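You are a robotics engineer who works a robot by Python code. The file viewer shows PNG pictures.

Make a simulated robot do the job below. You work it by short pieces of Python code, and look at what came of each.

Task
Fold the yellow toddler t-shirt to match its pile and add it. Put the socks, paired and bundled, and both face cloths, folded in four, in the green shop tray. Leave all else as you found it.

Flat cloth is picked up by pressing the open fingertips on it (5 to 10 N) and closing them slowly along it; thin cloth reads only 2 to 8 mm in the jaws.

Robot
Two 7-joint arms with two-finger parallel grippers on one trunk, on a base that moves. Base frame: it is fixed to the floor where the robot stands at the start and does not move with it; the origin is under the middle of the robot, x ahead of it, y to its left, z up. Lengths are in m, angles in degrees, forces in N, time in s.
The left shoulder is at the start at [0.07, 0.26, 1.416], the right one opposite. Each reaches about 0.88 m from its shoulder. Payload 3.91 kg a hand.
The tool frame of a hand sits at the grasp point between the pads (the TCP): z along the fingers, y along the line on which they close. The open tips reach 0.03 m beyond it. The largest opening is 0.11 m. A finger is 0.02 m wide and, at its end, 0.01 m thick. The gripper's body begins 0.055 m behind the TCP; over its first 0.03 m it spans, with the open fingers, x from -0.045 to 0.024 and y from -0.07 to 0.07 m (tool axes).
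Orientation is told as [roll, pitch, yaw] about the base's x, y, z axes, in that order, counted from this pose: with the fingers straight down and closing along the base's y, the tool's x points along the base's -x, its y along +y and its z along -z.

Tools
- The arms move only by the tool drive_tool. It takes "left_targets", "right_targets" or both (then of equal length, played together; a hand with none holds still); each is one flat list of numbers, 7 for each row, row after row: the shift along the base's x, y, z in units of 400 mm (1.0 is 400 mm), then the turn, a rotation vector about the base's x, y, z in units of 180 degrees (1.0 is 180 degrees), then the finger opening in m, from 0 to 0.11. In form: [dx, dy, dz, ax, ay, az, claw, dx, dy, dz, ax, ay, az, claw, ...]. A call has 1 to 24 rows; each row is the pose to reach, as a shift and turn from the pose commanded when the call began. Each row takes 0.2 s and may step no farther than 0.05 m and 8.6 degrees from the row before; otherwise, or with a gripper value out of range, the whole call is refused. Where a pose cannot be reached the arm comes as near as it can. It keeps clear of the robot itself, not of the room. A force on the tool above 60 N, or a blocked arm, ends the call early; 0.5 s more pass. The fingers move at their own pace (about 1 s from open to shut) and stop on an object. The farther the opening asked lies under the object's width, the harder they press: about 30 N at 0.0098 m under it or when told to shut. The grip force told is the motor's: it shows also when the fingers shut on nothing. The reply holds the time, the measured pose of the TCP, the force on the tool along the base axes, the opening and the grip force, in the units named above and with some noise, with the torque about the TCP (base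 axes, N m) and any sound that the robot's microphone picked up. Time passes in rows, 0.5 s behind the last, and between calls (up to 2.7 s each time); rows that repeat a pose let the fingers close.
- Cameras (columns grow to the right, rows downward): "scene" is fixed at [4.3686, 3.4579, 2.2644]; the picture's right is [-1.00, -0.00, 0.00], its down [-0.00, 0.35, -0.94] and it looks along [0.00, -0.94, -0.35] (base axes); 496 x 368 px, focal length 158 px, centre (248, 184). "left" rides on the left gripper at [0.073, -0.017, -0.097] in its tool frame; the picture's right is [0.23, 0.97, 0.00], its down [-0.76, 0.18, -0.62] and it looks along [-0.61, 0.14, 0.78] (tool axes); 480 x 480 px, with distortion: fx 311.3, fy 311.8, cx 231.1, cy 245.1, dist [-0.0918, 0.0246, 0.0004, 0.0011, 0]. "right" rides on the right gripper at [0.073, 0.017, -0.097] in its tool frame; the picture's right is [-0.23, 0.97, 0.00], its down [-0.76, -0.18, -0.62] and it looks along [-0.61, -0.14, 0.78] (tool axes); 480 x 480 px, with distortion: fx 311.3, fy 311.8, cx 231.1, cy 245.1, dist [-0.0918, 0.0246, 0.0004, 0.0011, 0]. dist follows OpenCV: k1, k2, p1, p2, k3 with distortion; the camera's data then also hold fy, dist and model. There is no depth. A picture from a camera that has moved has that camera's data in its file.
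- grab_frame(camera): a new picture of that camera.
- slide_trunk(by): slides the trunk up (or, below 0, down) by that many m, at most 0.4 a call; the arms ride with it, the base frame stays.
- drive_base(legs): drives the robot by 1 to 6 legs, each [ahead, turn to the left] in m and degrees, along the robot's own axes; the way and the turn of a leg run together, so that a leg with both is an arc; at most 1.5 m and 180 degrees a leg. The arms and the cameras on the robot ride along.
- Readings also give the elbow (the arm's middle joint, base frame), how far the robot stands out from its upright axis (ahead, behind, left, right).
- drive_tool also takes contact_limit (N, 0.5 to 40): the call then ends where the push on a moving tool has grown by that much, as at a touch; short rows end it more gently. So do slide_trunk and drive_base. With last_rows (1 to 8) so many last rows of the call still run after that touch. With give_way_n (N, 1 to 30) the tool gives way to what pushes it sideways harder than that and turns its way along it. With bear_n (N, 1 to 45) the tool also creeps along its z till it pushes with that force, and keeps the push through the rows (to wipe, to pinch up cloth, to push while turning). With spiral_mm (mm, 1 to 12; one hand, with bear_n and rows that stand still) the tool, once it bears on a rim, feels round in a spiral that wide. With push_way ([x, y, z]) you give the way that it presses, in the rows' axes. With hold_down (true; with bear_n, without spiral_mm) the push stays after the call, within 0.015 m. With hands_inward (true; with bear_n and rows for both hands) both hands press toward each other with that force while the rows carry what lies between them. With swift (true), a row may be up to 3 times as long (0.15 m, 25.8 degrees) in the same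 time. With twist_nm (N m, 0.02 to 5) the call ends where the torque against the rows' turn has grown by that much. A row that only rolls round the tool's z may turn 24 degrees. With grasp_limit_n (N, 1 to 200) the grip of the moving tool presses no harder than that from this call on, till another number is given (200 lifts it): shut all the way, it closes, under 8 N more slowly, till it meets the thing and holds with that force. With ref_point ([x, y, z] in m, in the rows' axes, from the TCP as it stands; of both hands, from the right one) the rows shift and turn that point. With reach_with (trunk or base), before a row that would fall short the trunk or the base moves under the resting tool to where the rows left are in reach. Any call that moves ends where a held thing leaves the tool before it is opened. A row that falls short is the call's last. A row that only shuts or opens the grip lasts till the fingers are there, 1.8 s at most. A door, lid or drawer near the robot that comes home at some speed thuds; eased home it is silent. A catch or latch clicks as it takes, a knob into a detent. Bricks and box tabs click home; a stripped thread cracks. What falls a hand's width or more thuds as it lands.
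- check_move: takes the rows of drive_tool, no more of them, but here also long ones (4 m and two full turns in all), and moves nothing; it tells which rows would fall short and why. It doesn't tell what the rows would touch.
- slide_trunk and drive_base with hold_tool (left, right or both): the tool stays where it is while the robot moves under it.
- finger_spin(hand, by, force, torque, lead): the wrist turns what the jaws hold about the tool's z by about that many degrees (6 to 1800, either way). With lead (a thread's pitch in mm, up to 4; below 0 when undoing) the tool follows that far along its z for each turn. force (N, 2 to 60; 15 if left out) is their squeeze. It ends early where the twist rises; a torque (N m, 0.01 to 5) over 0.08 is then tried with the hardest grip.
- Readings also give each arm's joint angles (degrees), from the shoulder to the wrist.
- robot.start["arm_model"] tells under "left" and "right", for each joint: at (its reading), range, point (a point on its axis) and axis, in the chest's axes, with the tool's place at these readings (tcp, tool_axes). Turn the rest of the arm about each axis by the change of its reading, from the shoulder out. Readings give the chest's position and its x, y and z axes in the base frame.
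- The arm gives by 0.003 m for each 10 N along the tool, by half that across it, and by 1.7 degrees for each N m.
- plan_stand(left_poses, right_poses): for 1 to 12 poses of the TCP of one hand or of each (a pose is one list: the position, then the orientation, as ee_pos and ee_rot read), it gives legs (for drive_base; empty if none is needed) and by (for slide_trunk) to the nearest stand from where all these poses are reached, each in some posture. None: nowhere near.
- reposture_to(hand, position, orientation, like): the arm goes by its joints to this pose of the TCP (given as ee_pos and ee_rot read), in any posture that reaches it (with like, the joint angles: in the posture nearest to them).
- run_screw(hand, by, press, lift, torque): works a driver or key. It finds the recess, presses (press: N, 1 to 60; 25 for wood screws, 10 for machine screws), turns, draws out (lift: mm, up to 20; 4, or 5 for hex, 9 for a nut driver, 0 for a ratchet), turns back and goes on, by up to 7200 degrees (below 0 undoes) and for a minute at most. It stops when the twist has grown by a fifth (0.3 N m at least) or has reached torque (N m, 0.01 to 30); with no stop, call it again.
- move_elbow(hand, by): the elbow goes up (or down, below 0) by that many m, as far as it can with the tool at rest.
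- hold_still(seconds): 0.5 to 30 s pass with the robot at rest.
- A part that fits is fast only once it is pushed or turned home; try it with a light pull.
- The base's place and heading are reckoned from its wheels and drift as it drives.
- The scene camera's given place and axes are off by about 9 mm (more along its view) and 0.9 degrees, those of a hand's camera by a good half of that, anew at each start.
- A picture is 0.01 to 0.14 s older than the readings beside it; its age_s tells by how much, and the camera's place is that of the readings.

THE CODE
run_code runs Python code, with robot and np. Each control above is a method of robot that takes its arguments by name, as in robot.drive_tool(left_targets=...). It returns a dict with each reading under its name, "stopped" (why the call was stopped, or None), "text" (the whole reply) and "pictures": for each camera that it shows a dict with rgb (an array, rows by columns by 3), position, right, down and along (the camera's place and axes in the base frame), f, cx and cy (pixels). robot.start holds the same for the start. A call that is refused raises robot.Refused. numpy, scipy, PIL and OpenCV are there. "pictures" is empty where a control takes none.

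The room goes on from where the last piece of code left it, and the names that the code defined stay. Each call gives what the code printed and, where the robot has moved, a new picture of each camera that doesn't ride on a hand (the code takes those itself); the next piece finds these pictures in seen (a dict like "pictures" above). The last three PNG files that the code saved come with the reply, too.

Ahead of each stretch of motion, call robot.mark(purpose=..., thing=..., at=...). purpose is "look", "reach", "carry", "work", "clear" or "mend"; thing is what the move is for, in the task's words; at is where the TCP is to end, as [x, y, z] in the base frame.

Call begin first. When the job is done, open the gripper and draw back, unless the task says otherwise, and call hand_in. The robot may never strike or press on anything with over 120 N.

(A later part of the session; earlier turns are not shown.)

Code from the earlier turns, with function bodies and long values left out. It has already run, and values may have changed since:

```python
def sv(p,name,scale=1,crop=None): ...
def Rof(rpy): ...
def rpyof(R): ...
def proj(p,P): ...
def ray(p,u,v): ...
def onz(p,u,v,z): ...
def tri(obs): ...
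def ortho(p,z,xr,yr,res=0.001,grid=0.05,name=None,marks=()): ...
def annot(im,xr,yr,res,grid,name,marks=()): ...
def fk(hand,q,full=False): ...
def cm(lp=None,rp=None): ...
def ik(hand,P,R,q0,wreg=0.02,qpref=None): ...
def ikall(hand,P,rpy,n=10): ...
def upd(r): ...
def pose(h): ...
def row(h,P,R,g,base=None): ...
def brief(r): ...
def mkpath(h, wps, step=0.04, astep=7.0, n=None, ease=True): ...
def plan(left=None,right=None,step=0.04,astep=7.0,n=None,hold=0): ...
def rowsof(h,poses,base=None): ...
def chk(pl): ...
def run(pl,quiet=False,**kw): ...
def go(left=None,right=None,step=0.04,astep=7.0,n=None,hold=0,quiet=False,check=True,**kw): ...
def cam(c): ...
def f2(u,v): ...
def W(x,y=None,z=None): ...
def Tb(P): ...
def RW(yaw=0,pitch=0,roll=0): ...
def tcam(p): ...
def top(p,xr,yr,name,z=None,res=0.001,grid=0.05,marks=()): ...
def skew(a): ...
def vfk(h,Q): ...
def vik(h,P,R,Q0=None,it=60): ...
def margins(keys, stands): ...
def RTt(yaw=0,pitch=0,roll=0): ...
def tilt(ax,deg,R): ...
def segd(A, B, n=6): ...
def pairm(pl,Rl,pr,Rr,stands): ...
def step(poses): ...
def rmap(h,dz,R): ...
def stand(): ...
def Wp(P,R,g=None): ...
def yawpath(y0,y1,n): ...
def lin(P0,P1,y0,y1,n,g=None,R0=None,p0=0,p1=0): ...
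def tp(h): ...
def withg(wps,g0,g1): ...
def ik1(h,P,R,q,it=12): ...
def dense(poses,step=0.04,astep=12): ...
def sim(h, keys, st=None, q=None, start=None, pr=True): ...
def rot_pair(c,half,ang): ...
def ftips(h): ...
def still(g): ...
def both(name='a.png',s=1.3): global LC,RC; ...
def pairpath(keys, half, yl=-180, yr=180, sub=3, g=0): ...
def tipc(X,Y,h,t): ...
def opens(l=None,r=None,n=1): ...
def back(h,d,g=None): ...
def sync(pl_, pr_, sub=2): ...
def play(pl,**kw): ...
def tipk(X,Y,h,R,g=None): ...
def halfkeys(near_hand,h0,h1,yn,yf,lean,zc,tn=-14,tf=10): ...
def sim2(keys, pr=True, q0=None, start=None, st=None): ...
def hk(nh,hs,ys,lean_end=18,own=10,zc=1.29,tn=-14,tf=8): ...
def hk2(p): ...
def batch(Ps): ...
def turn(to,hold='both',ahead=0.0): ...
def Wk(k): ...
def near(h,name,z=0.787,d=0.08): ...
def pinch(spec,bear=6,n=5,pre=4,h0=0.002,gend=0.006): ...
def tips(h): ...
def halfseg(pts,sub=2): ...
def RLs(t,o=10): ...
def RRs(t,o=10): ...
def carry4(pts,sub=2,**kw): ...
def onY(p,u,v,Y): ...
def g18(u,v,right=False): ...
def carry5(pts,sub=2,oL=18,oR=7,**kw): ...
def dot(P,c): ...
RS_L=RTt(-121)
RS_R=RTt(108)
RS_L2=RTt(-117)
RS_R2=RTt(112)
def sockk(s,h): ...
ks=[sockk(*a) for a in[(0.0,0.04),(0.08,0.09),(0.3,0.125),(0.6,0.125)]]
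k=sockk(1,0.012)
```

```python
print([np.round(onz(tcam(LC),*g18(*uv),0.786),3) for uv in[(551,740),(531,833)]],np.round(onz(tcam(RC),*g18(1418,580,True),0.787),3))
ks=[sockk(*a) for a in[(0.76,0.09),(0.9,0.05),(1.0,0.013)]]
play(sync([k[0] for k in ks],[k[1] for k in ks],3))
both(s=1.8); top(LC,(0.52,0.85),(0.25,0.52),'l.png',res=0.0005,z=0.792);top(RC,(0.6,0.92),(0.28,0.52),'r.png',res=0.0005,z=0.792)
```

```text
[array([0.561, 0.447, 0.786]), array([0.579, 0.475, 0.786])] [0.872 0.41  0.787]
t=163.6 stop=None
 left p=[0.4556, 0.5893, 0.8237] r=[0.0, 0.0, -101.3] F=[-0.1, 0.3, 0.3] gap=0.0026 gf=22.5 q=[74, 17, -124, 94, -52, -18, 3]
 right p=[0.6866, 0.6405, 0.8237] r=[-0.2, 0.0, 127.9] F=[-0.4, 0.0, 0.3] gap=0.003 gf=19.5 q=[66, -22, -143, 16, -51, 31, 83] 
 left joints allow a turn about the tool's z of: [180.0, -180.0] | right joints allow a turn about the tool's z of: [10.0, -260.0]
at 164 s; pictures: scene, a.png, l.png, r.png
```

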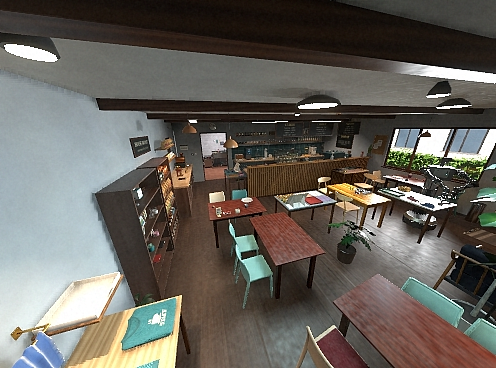

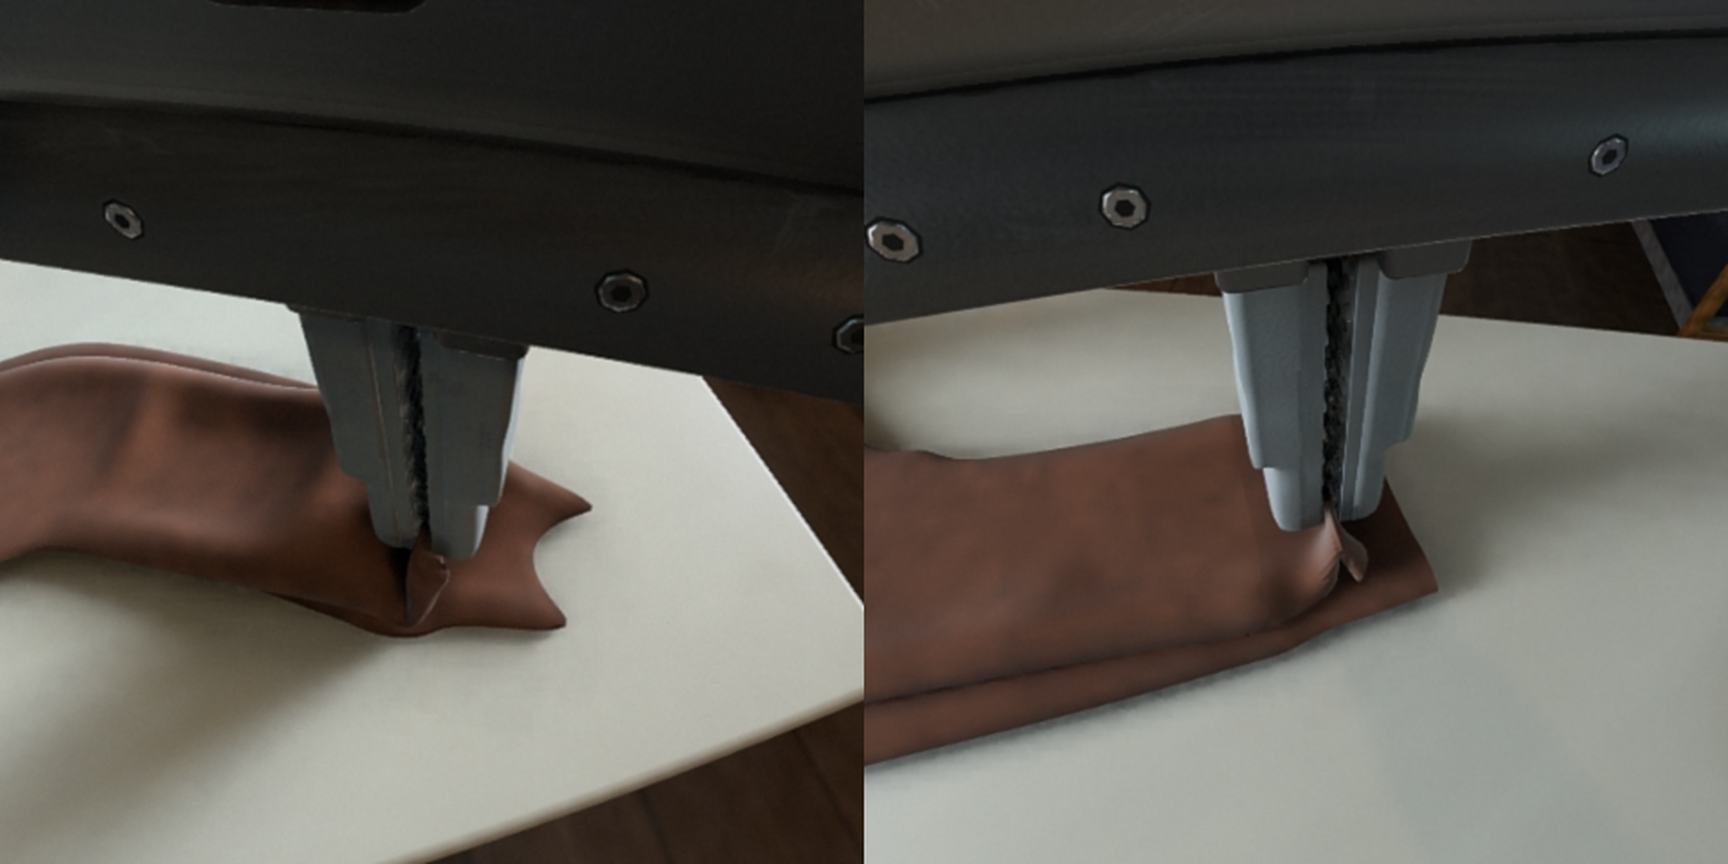

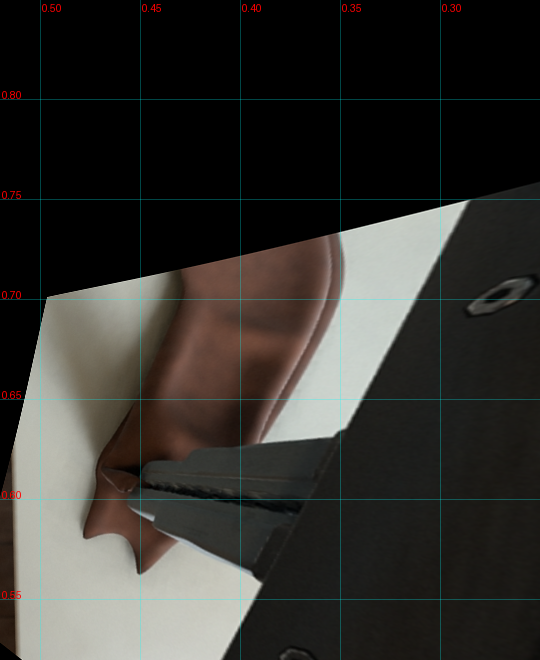

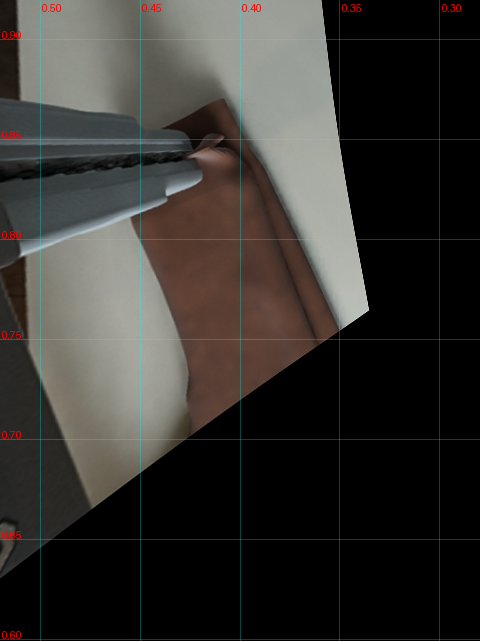

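```python
robot.mark(purpose='reach',thing='socks: both toes',at=[float(v) for v in W(0.583,0.453,0.812)])
uT=np.array([-0.892,0.452,0]); uC=np.array([0.936,0.353,0])
tl=tips('left'); tr=tips('right')
kl=[tipk(*(tl[:2]+0.008*uT[:2]),0.013,RS_L2,0.02),tipk(*(tl[:2]+0.016*uT[:2]),0.024,RS_L2,0.036),tipk(0.581,0.453,0.035,RS_L2,0.046),tipk(0.581,0.453,0.035,RS_L2,0.046),tipk(0.581,0.453,0.035,RS_L2,0.046)]
kr=[tipk(*(tr[:2]+0.002*uC[:2]),0.014,RS_R2,0.018),tipk(*(tr[:2]+0.004*uC[:2]),0.035,RS_R2,0.025),tipk(0.85,0.40,0.08,RS_R2,0.036),tipk(0.87,0.35,0.11,RTt(120),0.04),tipk(0.88,0.32,0.12,RTt(130),0.04)]
play(sync(kl,kr,2))
both(s=1.8); near('left','l.png',z=0.79);top(RC,(0.55,0.92),(0.25,0.52),'r.png',res=0.0005,z=0.792)
```

```text
t=166.2 stop=None
 left p=[0.4344, 0.5958, 0.8462] r=[-0.1, 0.0, -100.7] F=[0.0, -0.5, 0.1] gap=0.0462 gf=0.1 q=[76, 21, -124, 99, -54, -18, 4]
 right p=[0.7587, 0.5493, 0.9313] r=[0.0, -0.1, 146.5] F=[0.3, -0.4, 0.3] gap=0.0397 gf=0.1 q=[88, 10, -122, 81, -58, 2, 76] 
 left joints allow a turn about the tool's z of: [180.0, -180.0] | right joints allow a turn about the tool's z of: [110.0, -260.0]
at 166 s; pictures: scene, a.png, l.png, r.png
```

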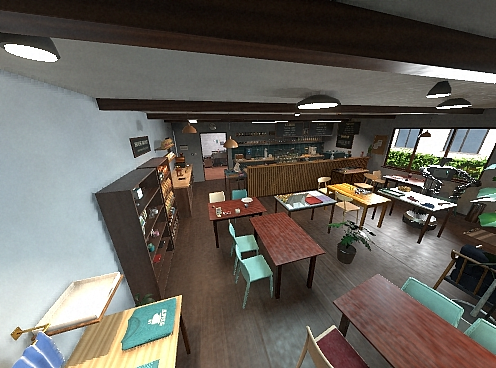

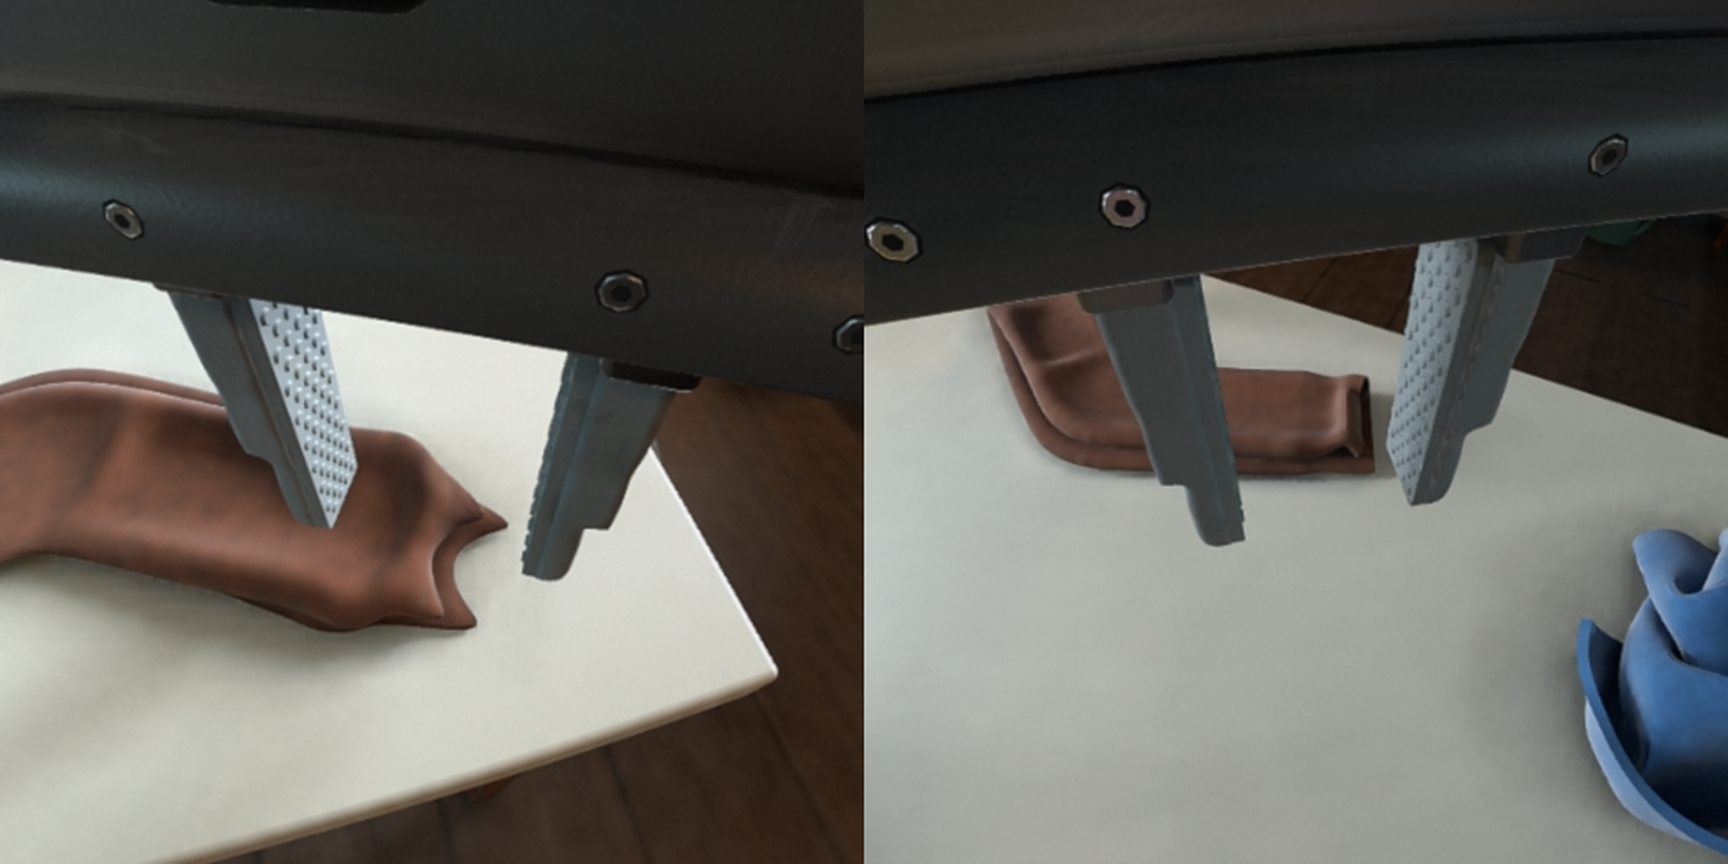

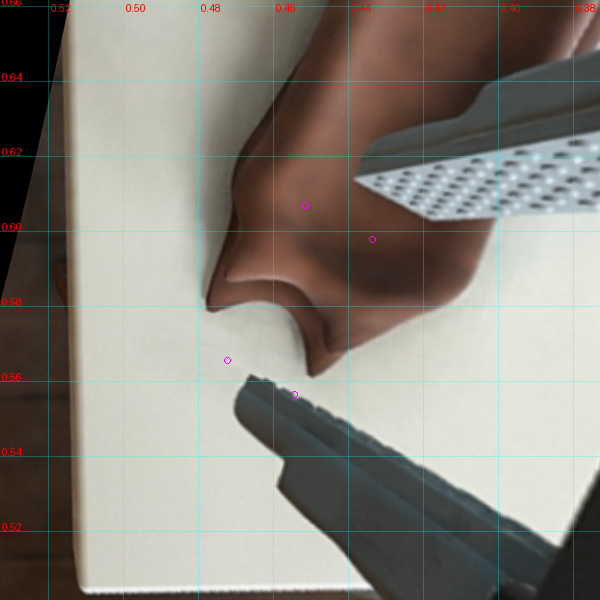

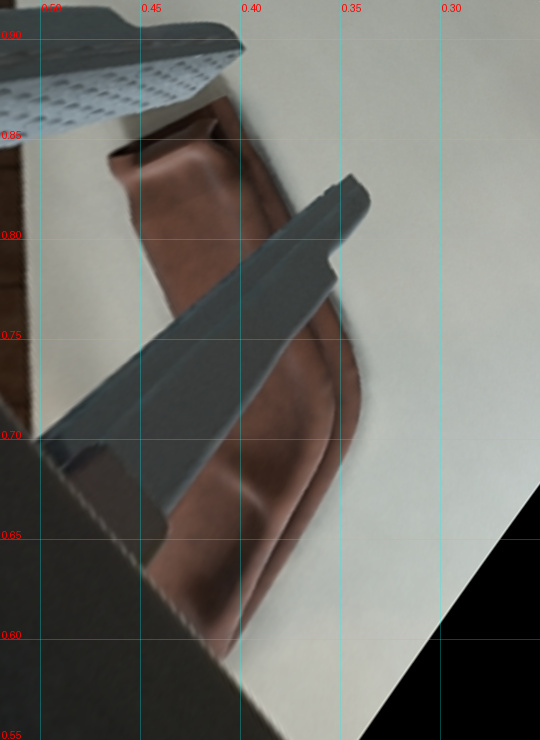

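```python
def toward(R,d,deg):
    d=np.array([d[0],d[1],0.]); return tilt(np.cross([0,0,-1.],d),deg,R)
pinch({'left':([0.587,0.45],toward(RS_L2,-uT,3),-uT[:2])},bear=6,h0=0.004,pre=3,n=5,gend=0.009)
print(tips('left')); LC=cam('left'); sv(np.rot90(LC['rgb'],2),'l.png',1.6)
```

```text
t=170.3 stop=None
 left p=[0.4569, 0.5911, 0.8135] r=[3.1, -0.1, -101.0] F=[-1.3, 0.0, 6.0] gap=0.0039 gf=29.8 q=[72, 19, -123, 92, -48, -19, -1]
 right p=[0.7579, 0.5494, 0.9313] r=[0.0, 0.0, 146.4] F=[0.0, -0.1, 0.5] gap=0.0397 gf=0.1 q=[88, 10, -122, 81, -58, 2, 77] 
 left joints allow a turn about the tool's z of: [180.0, -190.0]
[0.6036 0.4415 0.0025]
at 170 s; pictures: scene, l.png
```

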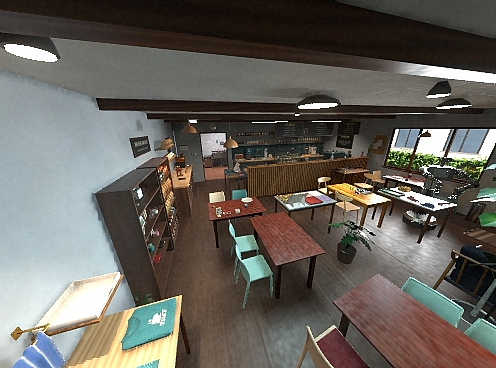

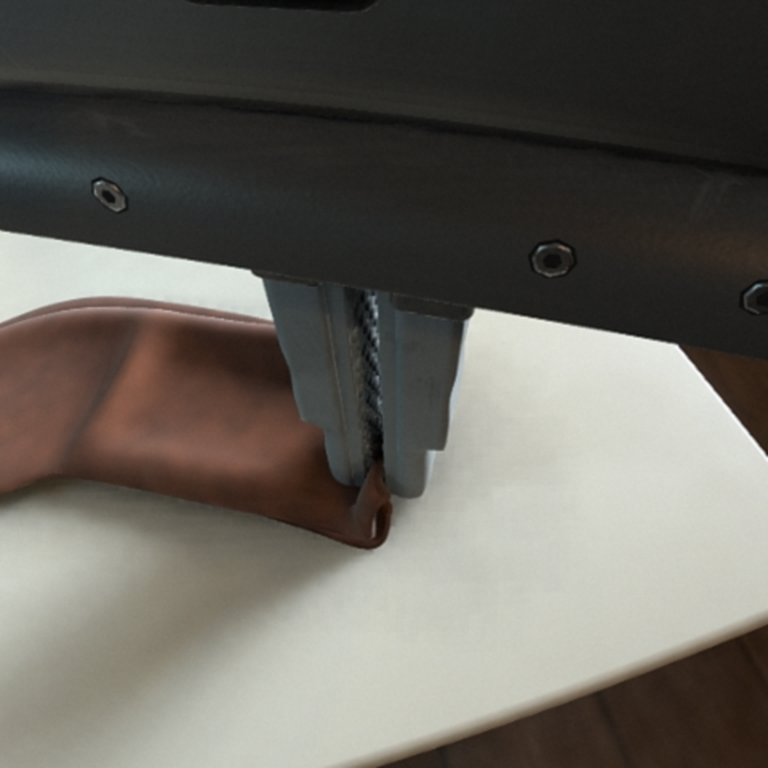

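```python
robot.mark(purpose='work',thing='socks: turn the toes over',at=[float(v) for v in W(0.725,0.40,0.83)])
dm=np.array([0.977,-0.213])
kl=[tipk(X,Y,h,toward(RTt(yw),-dm,t)) for X,Y,h,yw,t in[(0.61,0.438,0.026,-116,0),(0.63,0.429,0.05,-113,6),(0.66,0.416,0.06,-109,13),(0.692,0.407,0.047,-105,20),(0.714,0.401,0.026,-102,25)]]
kr=[tipk(0.88+0.04*s,0.32-0.04*s,0.12,RTt(130)) for s in(0.4,0.8,1,1,1)]
play(sync(kl,kr,2))
both(s=1.8); top(LC,(0.55,0.92),(0.25,0.52),'l.png',res=0.0005,z=0.795)
```

```text
Traceback (most recent call last):
  File "code65", line 6, in <module>
    play(sync(kl,kr,2))
    ~~~~^^^^^^^^^^^^^^^
  File "code31", line 16, in play
    if 'every row is in reach' not in t: raise RuntimeError(t)
                                         ^^^^^^^^^^^^^^^^^^^^^
RuntimeError: left hand would fall short: row 10 (row 10: joint 2 at its end (1 is at the shoulder); short by 0.016 m and 3.0 degrees; another posture of the arm reaches the last pose; with reach_with the robot looks for a place from which the rows are in reach)
at 170 s; pictures: scene
```

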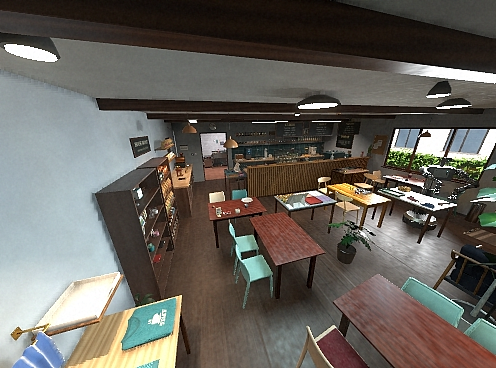

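```python
r=upd(robot.slide_trunk(by=-0.08,hold_tool='both')); print(r['stopped'],stand(),tips('left'))
for tmax in(22,19,16,12):
    kl=[tipk(X,Y,h,toward(RTt(yw),-dm,t*tmax/25)) for X,Y,h,yw,t in[(0.61,0.438,0.026,-116,0),(0.63,0.429,0.05,-113,6),(0.66,0.416,0.06,-109,13),(0.692,0.407,0.047,-105,20),(0.714,0.401,0.026,-102,25)]]
    pl=sync(kl,kr,2)
    if 'every row' in chk(pl): break
print(tmax); play(pl)
both(s=1.8); top(LC,(0.55,0.92),(0.25,0.52),'l.png',res=0.0005,z=0.795)
```

```text
None [4.020e-01 2.500e-02 4.500e+01 1.275e+00] [0.6038 0.4415 0.0026]
22
t=174.7 stop=None
 left p=[0.5866, 0.5834, 0.8329] r=[-22.1, -0.2, -86.0] F=[0.1, -0.4, -0.1] gap=0.0036 gf=30.1 q=[81, -18, -130, 53, -77, 21, 14]
 right p=[0.8076, 0.5231, 0.93] r=[0.0, 0.0, 145.9] F=[-0.1, 0.1, 0.4] gap=0.0397 gf=0.1 q=[97, 20, -120, 92, -62, 6, 77] 
 left joints allow a turn about the tool's z of: [200.0, -160.0] | right joints allow a turn about the tool's z of: [100.0, -260.0]
at 175 s; pictures: scene, a.png, l.png
```

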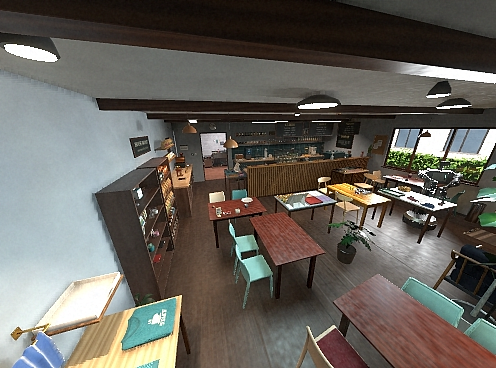

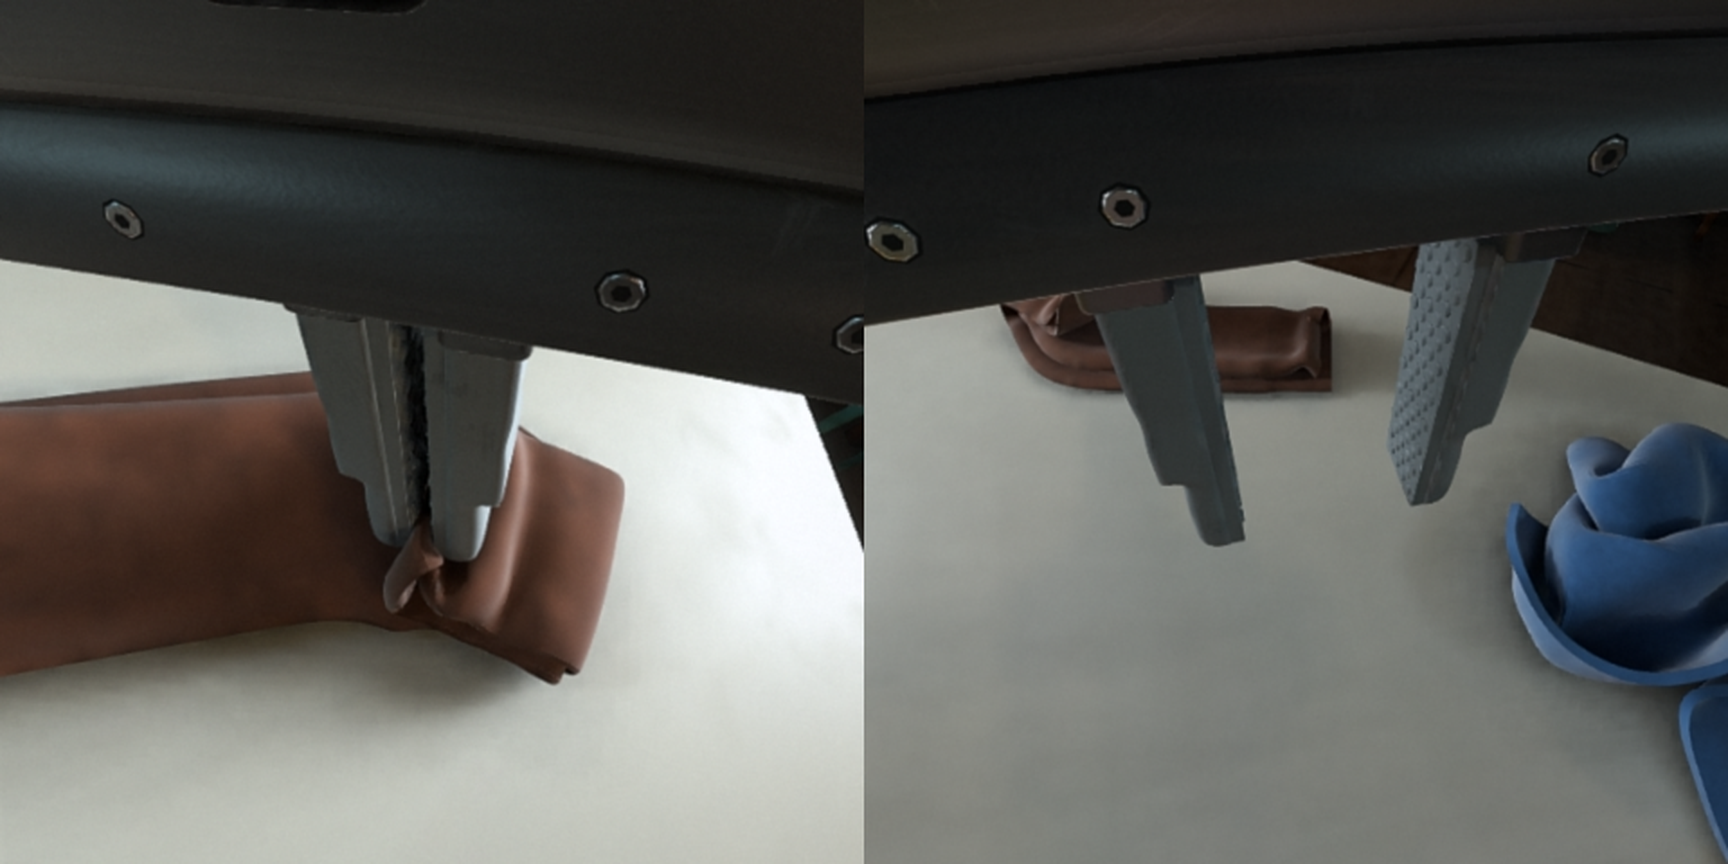

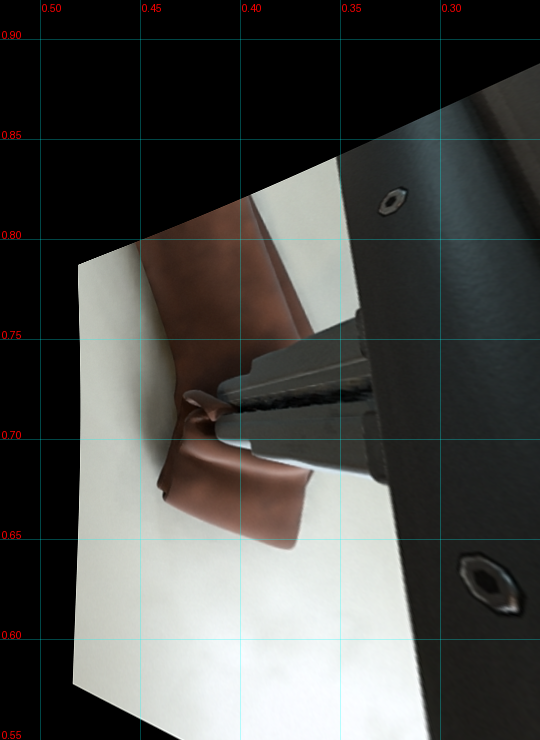

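```python
robot.mark(purpose='reach',thing='socks: both cuffs',at=[float(v) for v in W(0.846,0.433,0.812)])
RLe=tp('left')[1]
play(sync([tipk(0.715,0.401,0.02,RLe,0.018)],None,2),quiet=True)
RC_R=toward(RS_R2,-uC,3)
kl=[tipk(0.719,0.401,0.045,toward(RTt(-102),-dm,18),0.02),tipk(0.69,0.41,0.09,toward(RTt(-95),-dm,8),0.04),tipk(0.63,0.42,0.12,RTt(-80),0.07),tipk(0.59,0.42,0.13,RTt(-66),0.09),tipk(0.58,0.42,0.13,RTt(-60),0.10)]
kr=[tipk(0.92,0.28,0.12,RTt(130)),tipk(0.91,0.30,0.115,RTt(126)),tipk(0.885,0.36,0.095,RTt(119)),tipk(0.855,0.42,0.065,RC_R),tipk(0.845,0.433,0.04,RC_R,0.044)]
play(sync(kl,kr,2))
both(s=1.8); near('right','r.png',z=0.79);top(LC,(0.6,0.92),(0.25,0.52),'l.png',res=0.0005,z=0.797)
```

```text
t=178.7 stop=None
 left p=[0.4417, 0.5644, 0.9409] r=[0.0, 0.3, -43.7] F=[0.0, -0.1, -0.1] gap=0.0995 gf=0.1 q=[94, 22, -113, 124, -70, -8, 86]
 right p=[0.6936, 0.6506, 0.8514] r=[3.2, -0.1, 128.0] F=[0.2, -0.2, 0.2] gap=0.0437 gf=0.1 q=[82, -12, -124, 40, -62, 22, 82] 
 left joints allow a turn about the tool's z of: [260.0, -80.0] | right joints allow a turn about the tool's z of: [130.0, -270.0]
at 179 s; pictures: scene, a.png, r.png, l.png
```

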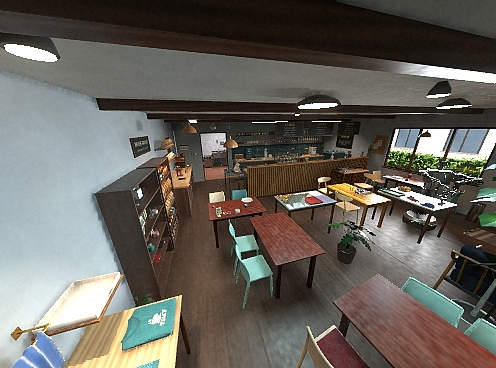

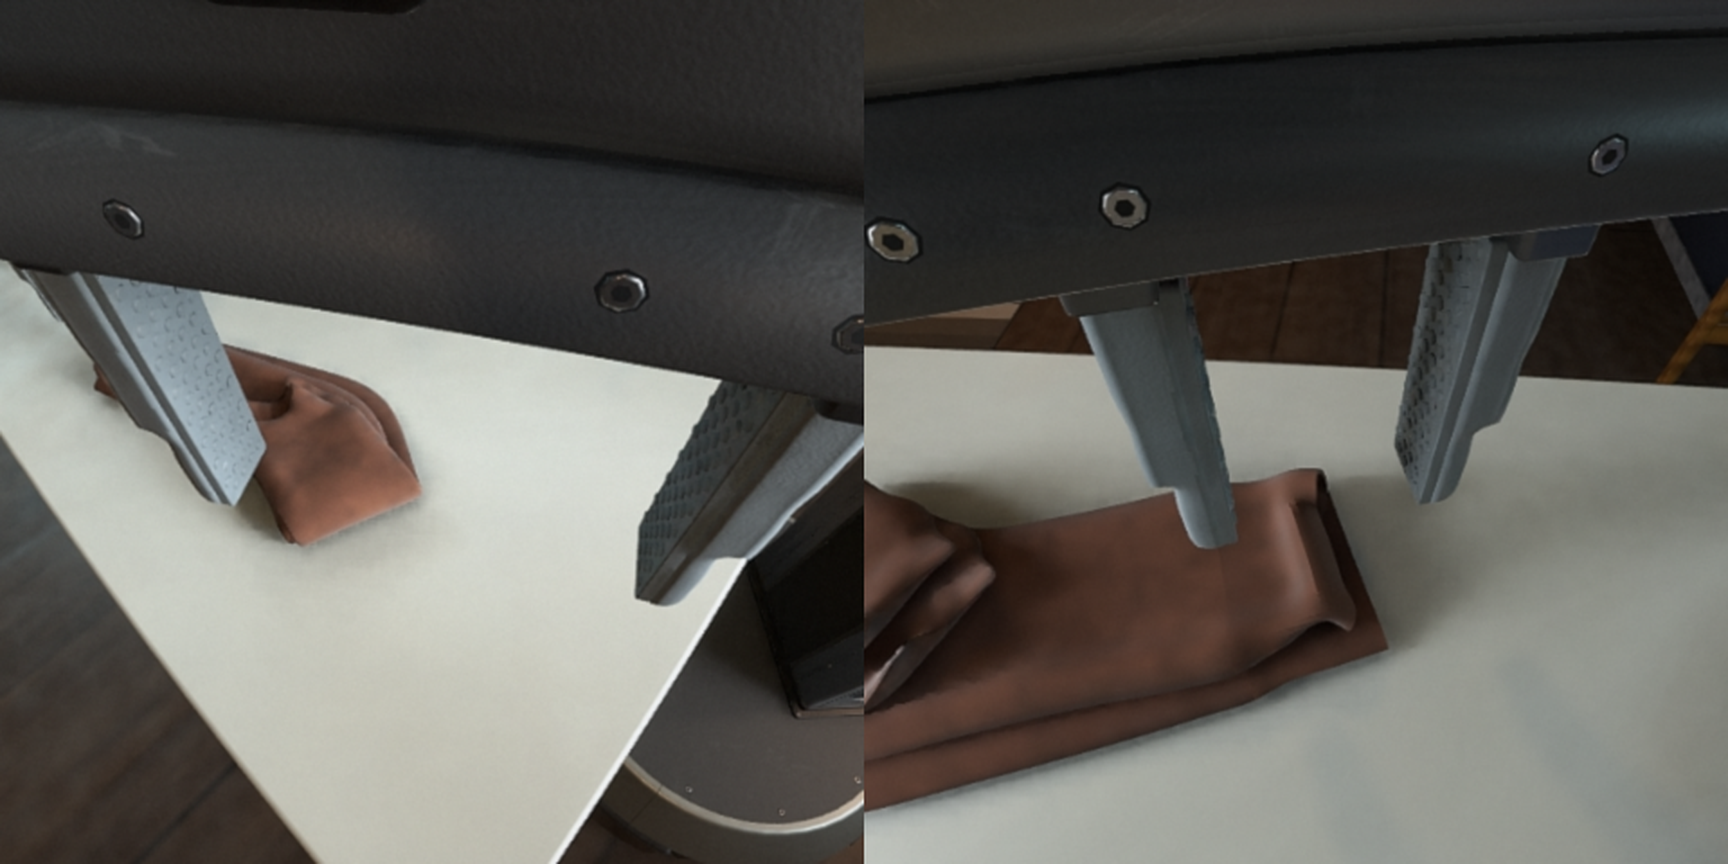

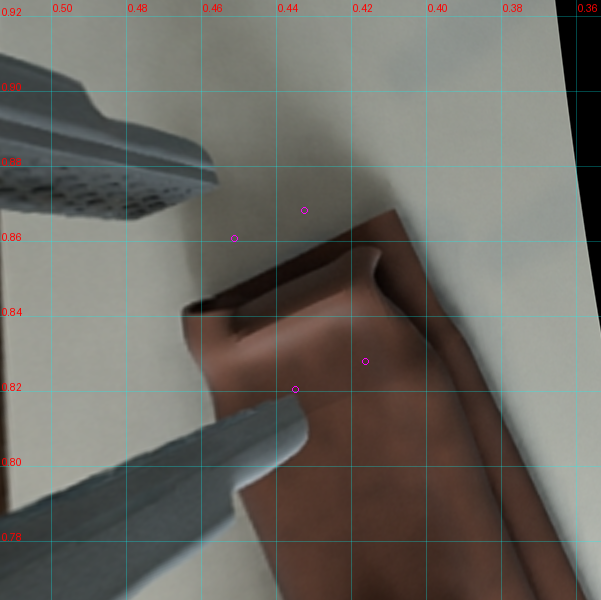

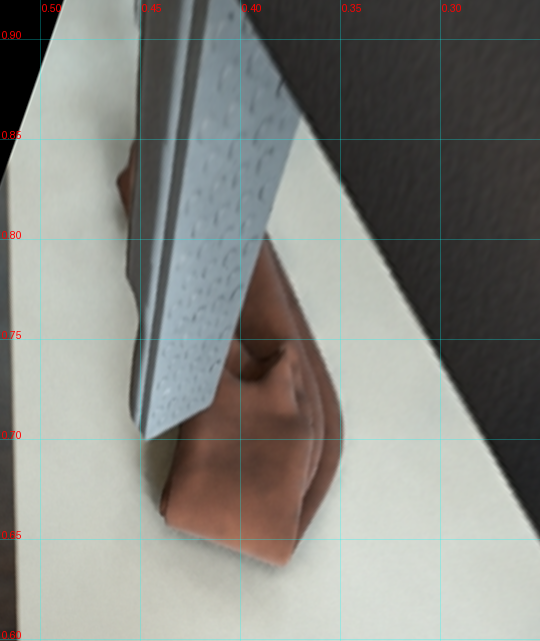

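```python
pinch({'right':([0.843,0.432],RC_R,-uC[:2])},bear=6,h0=0.004,pre=3,n=5,gend=0.009)
print(tips('right')); RC=cam('right'); sv(np.rot90(RC['rgb'],2),'r.png',1.6)
dm2=np.array([0.995,-0.1])
kl=[tipk(X,Y,h,RTt(yw)) for X,Y,h,yw in[(0.55,0.45,0.14,-55),(0.50,0.49,0.155,-50),(0.45,0.53,0.17,-45),(0.42,0.555,0.18,-42),(0.41,0.565,0.185,-40),(0.41,0.565,0.185,-40)]]
for tmax in(25,22,19,16,12,8,4):
    kr=[tipk(X,Y,h,toward(RTt(yw),dm2,t*tmax/25)) for X,Y,h,yw,t in[(0.82,0.423,0.026,110,0),(0.80,0.415,0.053,106,4),(0.768,0.403,0.073,100,10),(0.735,0.398,0.072,94,16),(0.708,0.399,0.056,89,21),(0.688,0.40,0.036,85,25)]]
    pl=sync(kl,kr,2); t=chk(pl); print(tmax,t)
    if 'every row' in t: break
```

```text
t=182.6 stop=None
 left p=[0.4413, 0.5639, 0.9409] r=[0.0, 0.3, -43.8] F=[-0.1, -0.5, 0.1] gap=0.0995 gf=0.0 q=[94, 22, -113, 124, -70, -8, 86]
 right p=[0.6786, 0.6378, 0.8134] r=[2.8, -0.3, 127.8] F=[0.7, 1.4, 5.5] gap=0.004 gf=29.6 q=[78, -12, -124, 41, -60, 17, 83] 
 right joints allow a turn about the tool's z of: [120.0, -270.0]
[0.8267 0.4256 0.0024]
25 right hand would fall short: row 10, 11, 12 (row 10: joint 2, 5 at its end (1 is at the shoulder); short by 0.004 m and 1.0 degrees; no clear posture reaches the last pose from here; it does with the tool turned by [-6.0, 29.0, 0.0] degrees about the base axes; with reach_with the robot looks for a place from which the rows are in reach)
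22 right hand would fall short: row 11, 12 (row 11: joint 2, 5 at its end (1 is at the shoulder); short by 0.008 m and 1.0 degrees; no clear posture reaches the last pose from here; it does with the tool turned by [-6.0, 29.0, 0.0] degrees about the base axes; with reach_with the robot looks for a place from which the rows are in reach)
19 right hand would fall short: row 12 (row 12: joint 2, 5 at its end (1 is at the shoulder); short by 0.008 m and 1.0 degrees; no clear posture reaches the last pose from here; it does with the tool turned by [-6.0, 29.0, 0.0] degrees about the base axes; with reach_with the robot looks for a place from which the rows are in reach)
16 every row is in reach
at 183 s; pictures: scene, r.png
```

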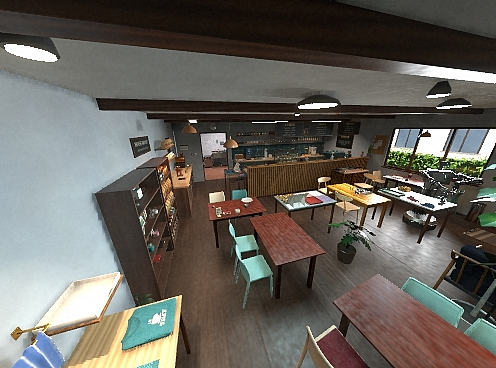

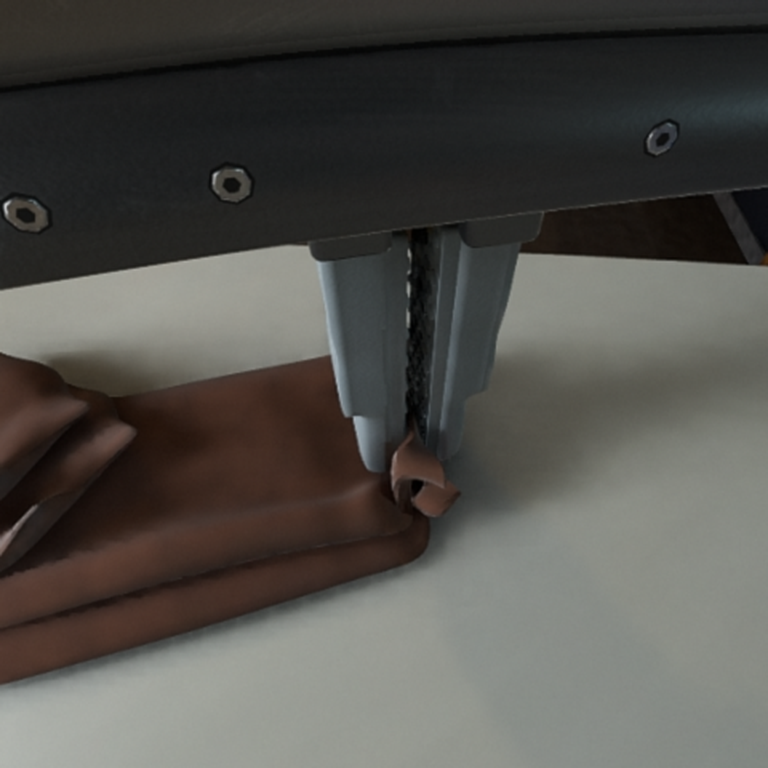

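```python
robot.mark(purpose='work',thing='socks: wrap the cuffs over',at=[float(v) for v in W(0.68,0.40,0.845)])
play(sync(kl,kr,2))
RC=cam('right'); sv(np.rot90(RC['rgb'],2),'r.png',2); top(RC,(0.6,0.85),(0.28,0.5),'a.png',res=0.0004,z=0.8)
```

```text
t=185.5 stop=None
 left p=[0.2386, 0.6563, 0.996] r=[-0.2, -0.2, -24.5] F=[0.2, -0.3, 0.4] gap=0.0995 gf=0.0 q=[106, 62, -116, 131, -76, -1, 72]
 right p=[0.5423, 0.5718, 0.8426] r=[-16.0, 0.7, 101.1] F=[-0.3, 0.2, 0.5] gap=0.0039 gf=30.0 q=[77, -24, -113, 62, -81, -13, 139] 
 left joints allow a turn about the tool's z of: [240.0, -100.0] | right joints allow a turn about the tool's z of: [30.0, -310.0]
at 186 s; pictures: scene, r.png, a.png
```

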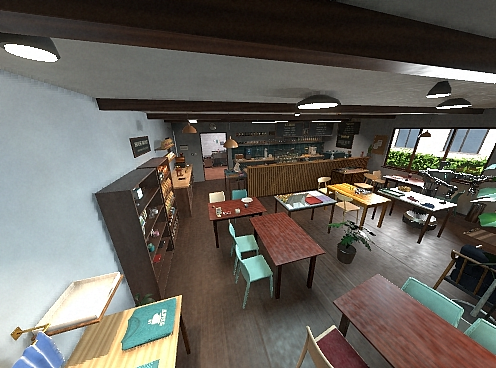

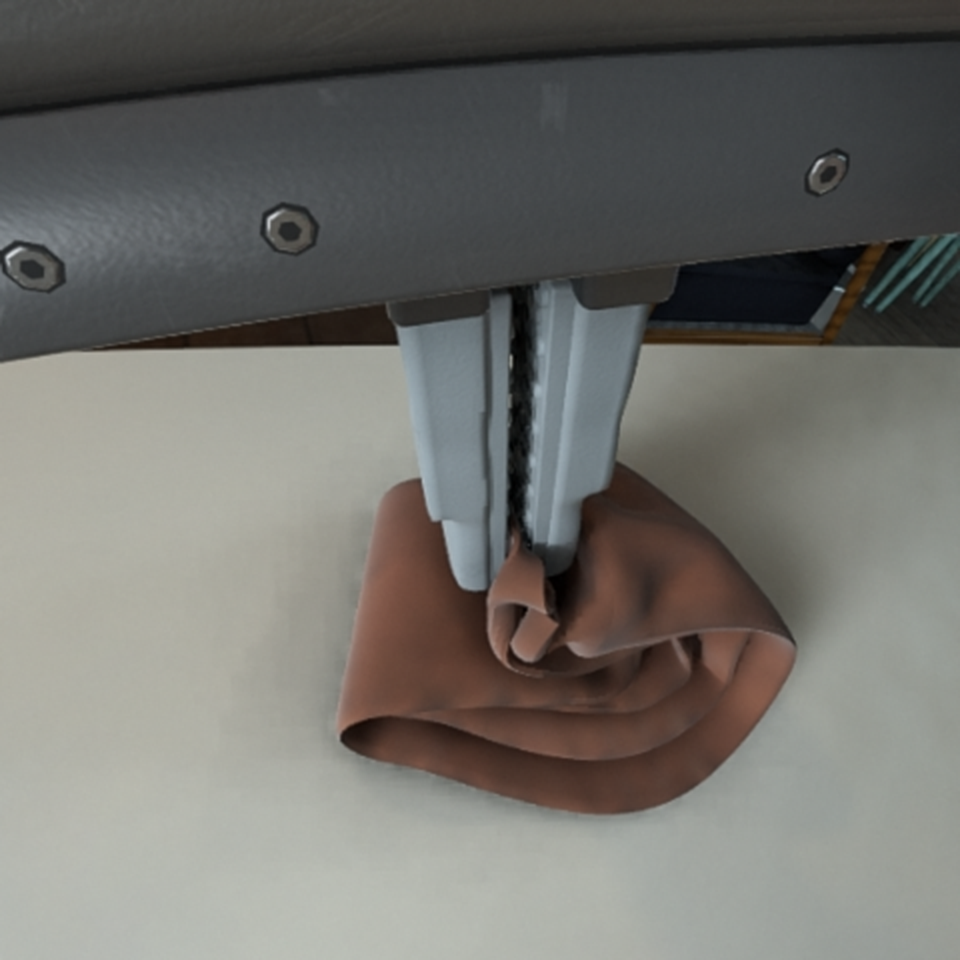

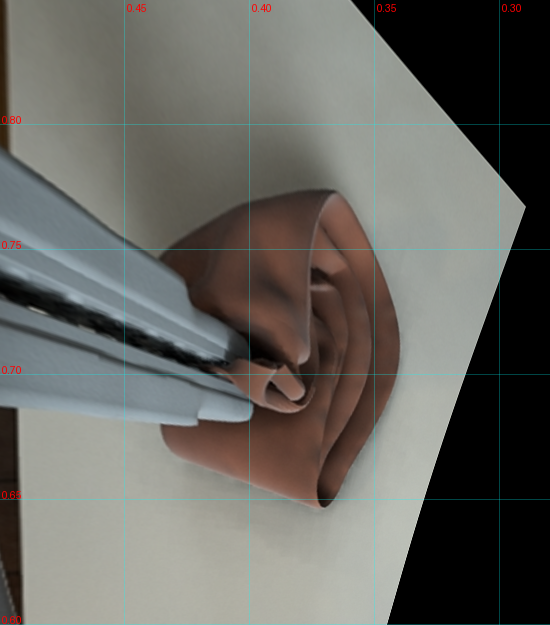

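```python
for t in(12,9,6,3):
    pl=sync(None,[tipk(0.672,0.399,0.028,toward(RTt(85),dm2,t))],3)
    if 'every row' in chk(pl): break
print(t); play(pl,quiet=True)
opens(r=0.02)
kr=[tipk(0.668,0.397,0.055,toward(RTt(85),dm2,t-3),0.022),tipk(0.68,0.39,0.09,RTt(87),0.05),tipk(0.70,0.375,0.11,RTt(90),0.08)]
play(sync(None,kr,2))
RC=cam('right'); sv(np.rot90(RC['rgb'],2),'r.png',2); top(RC,(0.6,0.85),(0.28,0.5),'a.png',res=0.0004,z=0.8)
```

```text
12
t=189.2 stop=None
 left p=[0.2389, 0.656, 0.9963] r=[-0.2, -0.2, -24.5] F=[0.2, -0.8, 0.3] gap=0.0995 gf=0.0 q=[107, 62, -116, 131, -76, -1, 72]
 right p=[0.5698, 0.553, 0.9207] r=[0.0, 0.0, 106.1] F=[0.0, 0.1, 0.7] gap=0.0798 gf=0.1 q=[91, -8, -110, 88, -70, 2, 140] 
 right joints allow a turn about the tool's z of: [30.0, -230.0]
at 189 s; pictures: scene, r.png, a.png
```

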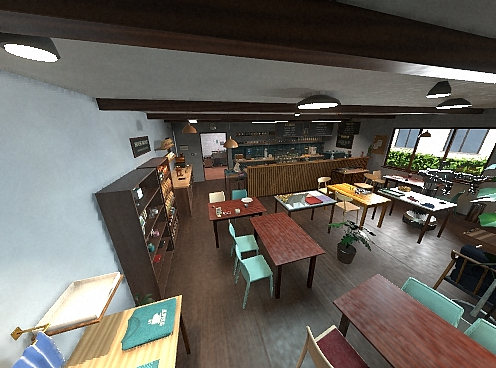

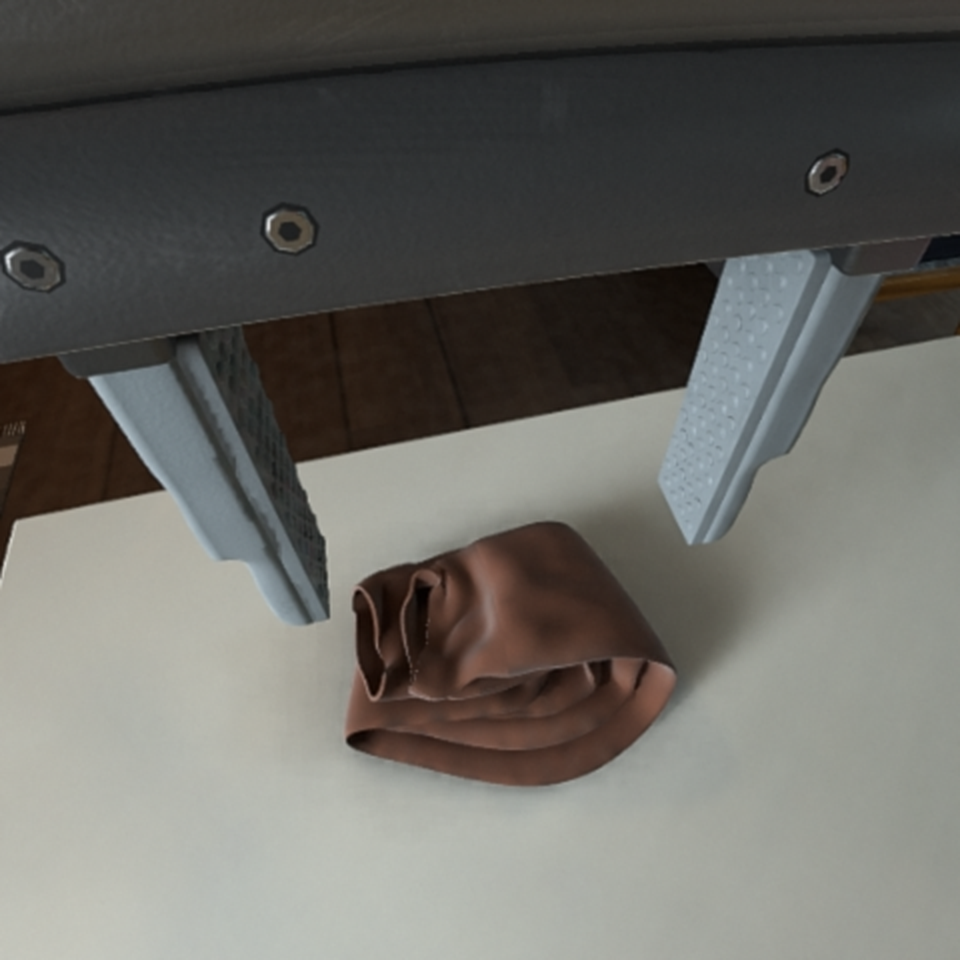

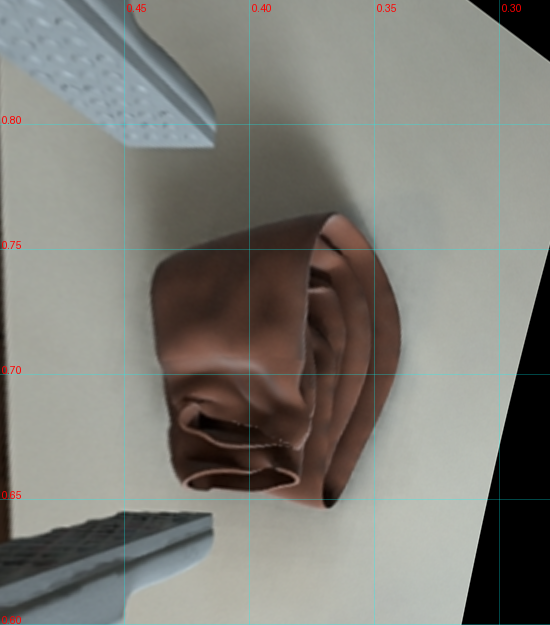

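```python
robot.mark(purpose='reach',thing='sock bundle',at=[float(v) for v in W(0.668,0.398,0.815)])
db=np.array([np.cos(np.radians(-9)),np.sin(np.radians(-9))]); RB=toward(RTt(81),db,7)
print(chk(sync(None,[tipk(0.669,0.399,0.06,RB,0.052),tipk(0.669,0.399,0.005,RB,0.052)],3)))
go(None,[Wk(tipk(0.669,0.399,0.06,RB,0.052))],n=4,quiet=True)
pinch({'right':([0.669,0.399],RB,db)},bear=6,h0=0.009,pre=4,n=5,gend=0.014)
print(tips('right')); RC=cam('right'); sv(np.rot90(RC['rgb'],2),'r.png',1.6)
```

```text
every row is in reach
t=194.6 stop=None
 left p=[0.2382, 0.6559, 0.9962] r=[-0.1, -0.2, -24.0] F=[-0.1, -0.5, 0.4] gap=0.0995 gf=0.0 q=[107, 62, -116, 131, -76, -1, 73]
 right p=[0.5482, 0.5694, 0.8199] r=[-6.9, 0.0, 97.2] F=[-1.2, -0.3, 6.4] gap=0.0084 gf=28.2 q=[78, -18, -117, 66, -70, -6, 141] 
 right joints allow a turn about the tool's z of: [40.0, -320.0]
[0.6875 0.3957 0.0091]
at 195 s; pictures: scene, r.png
```

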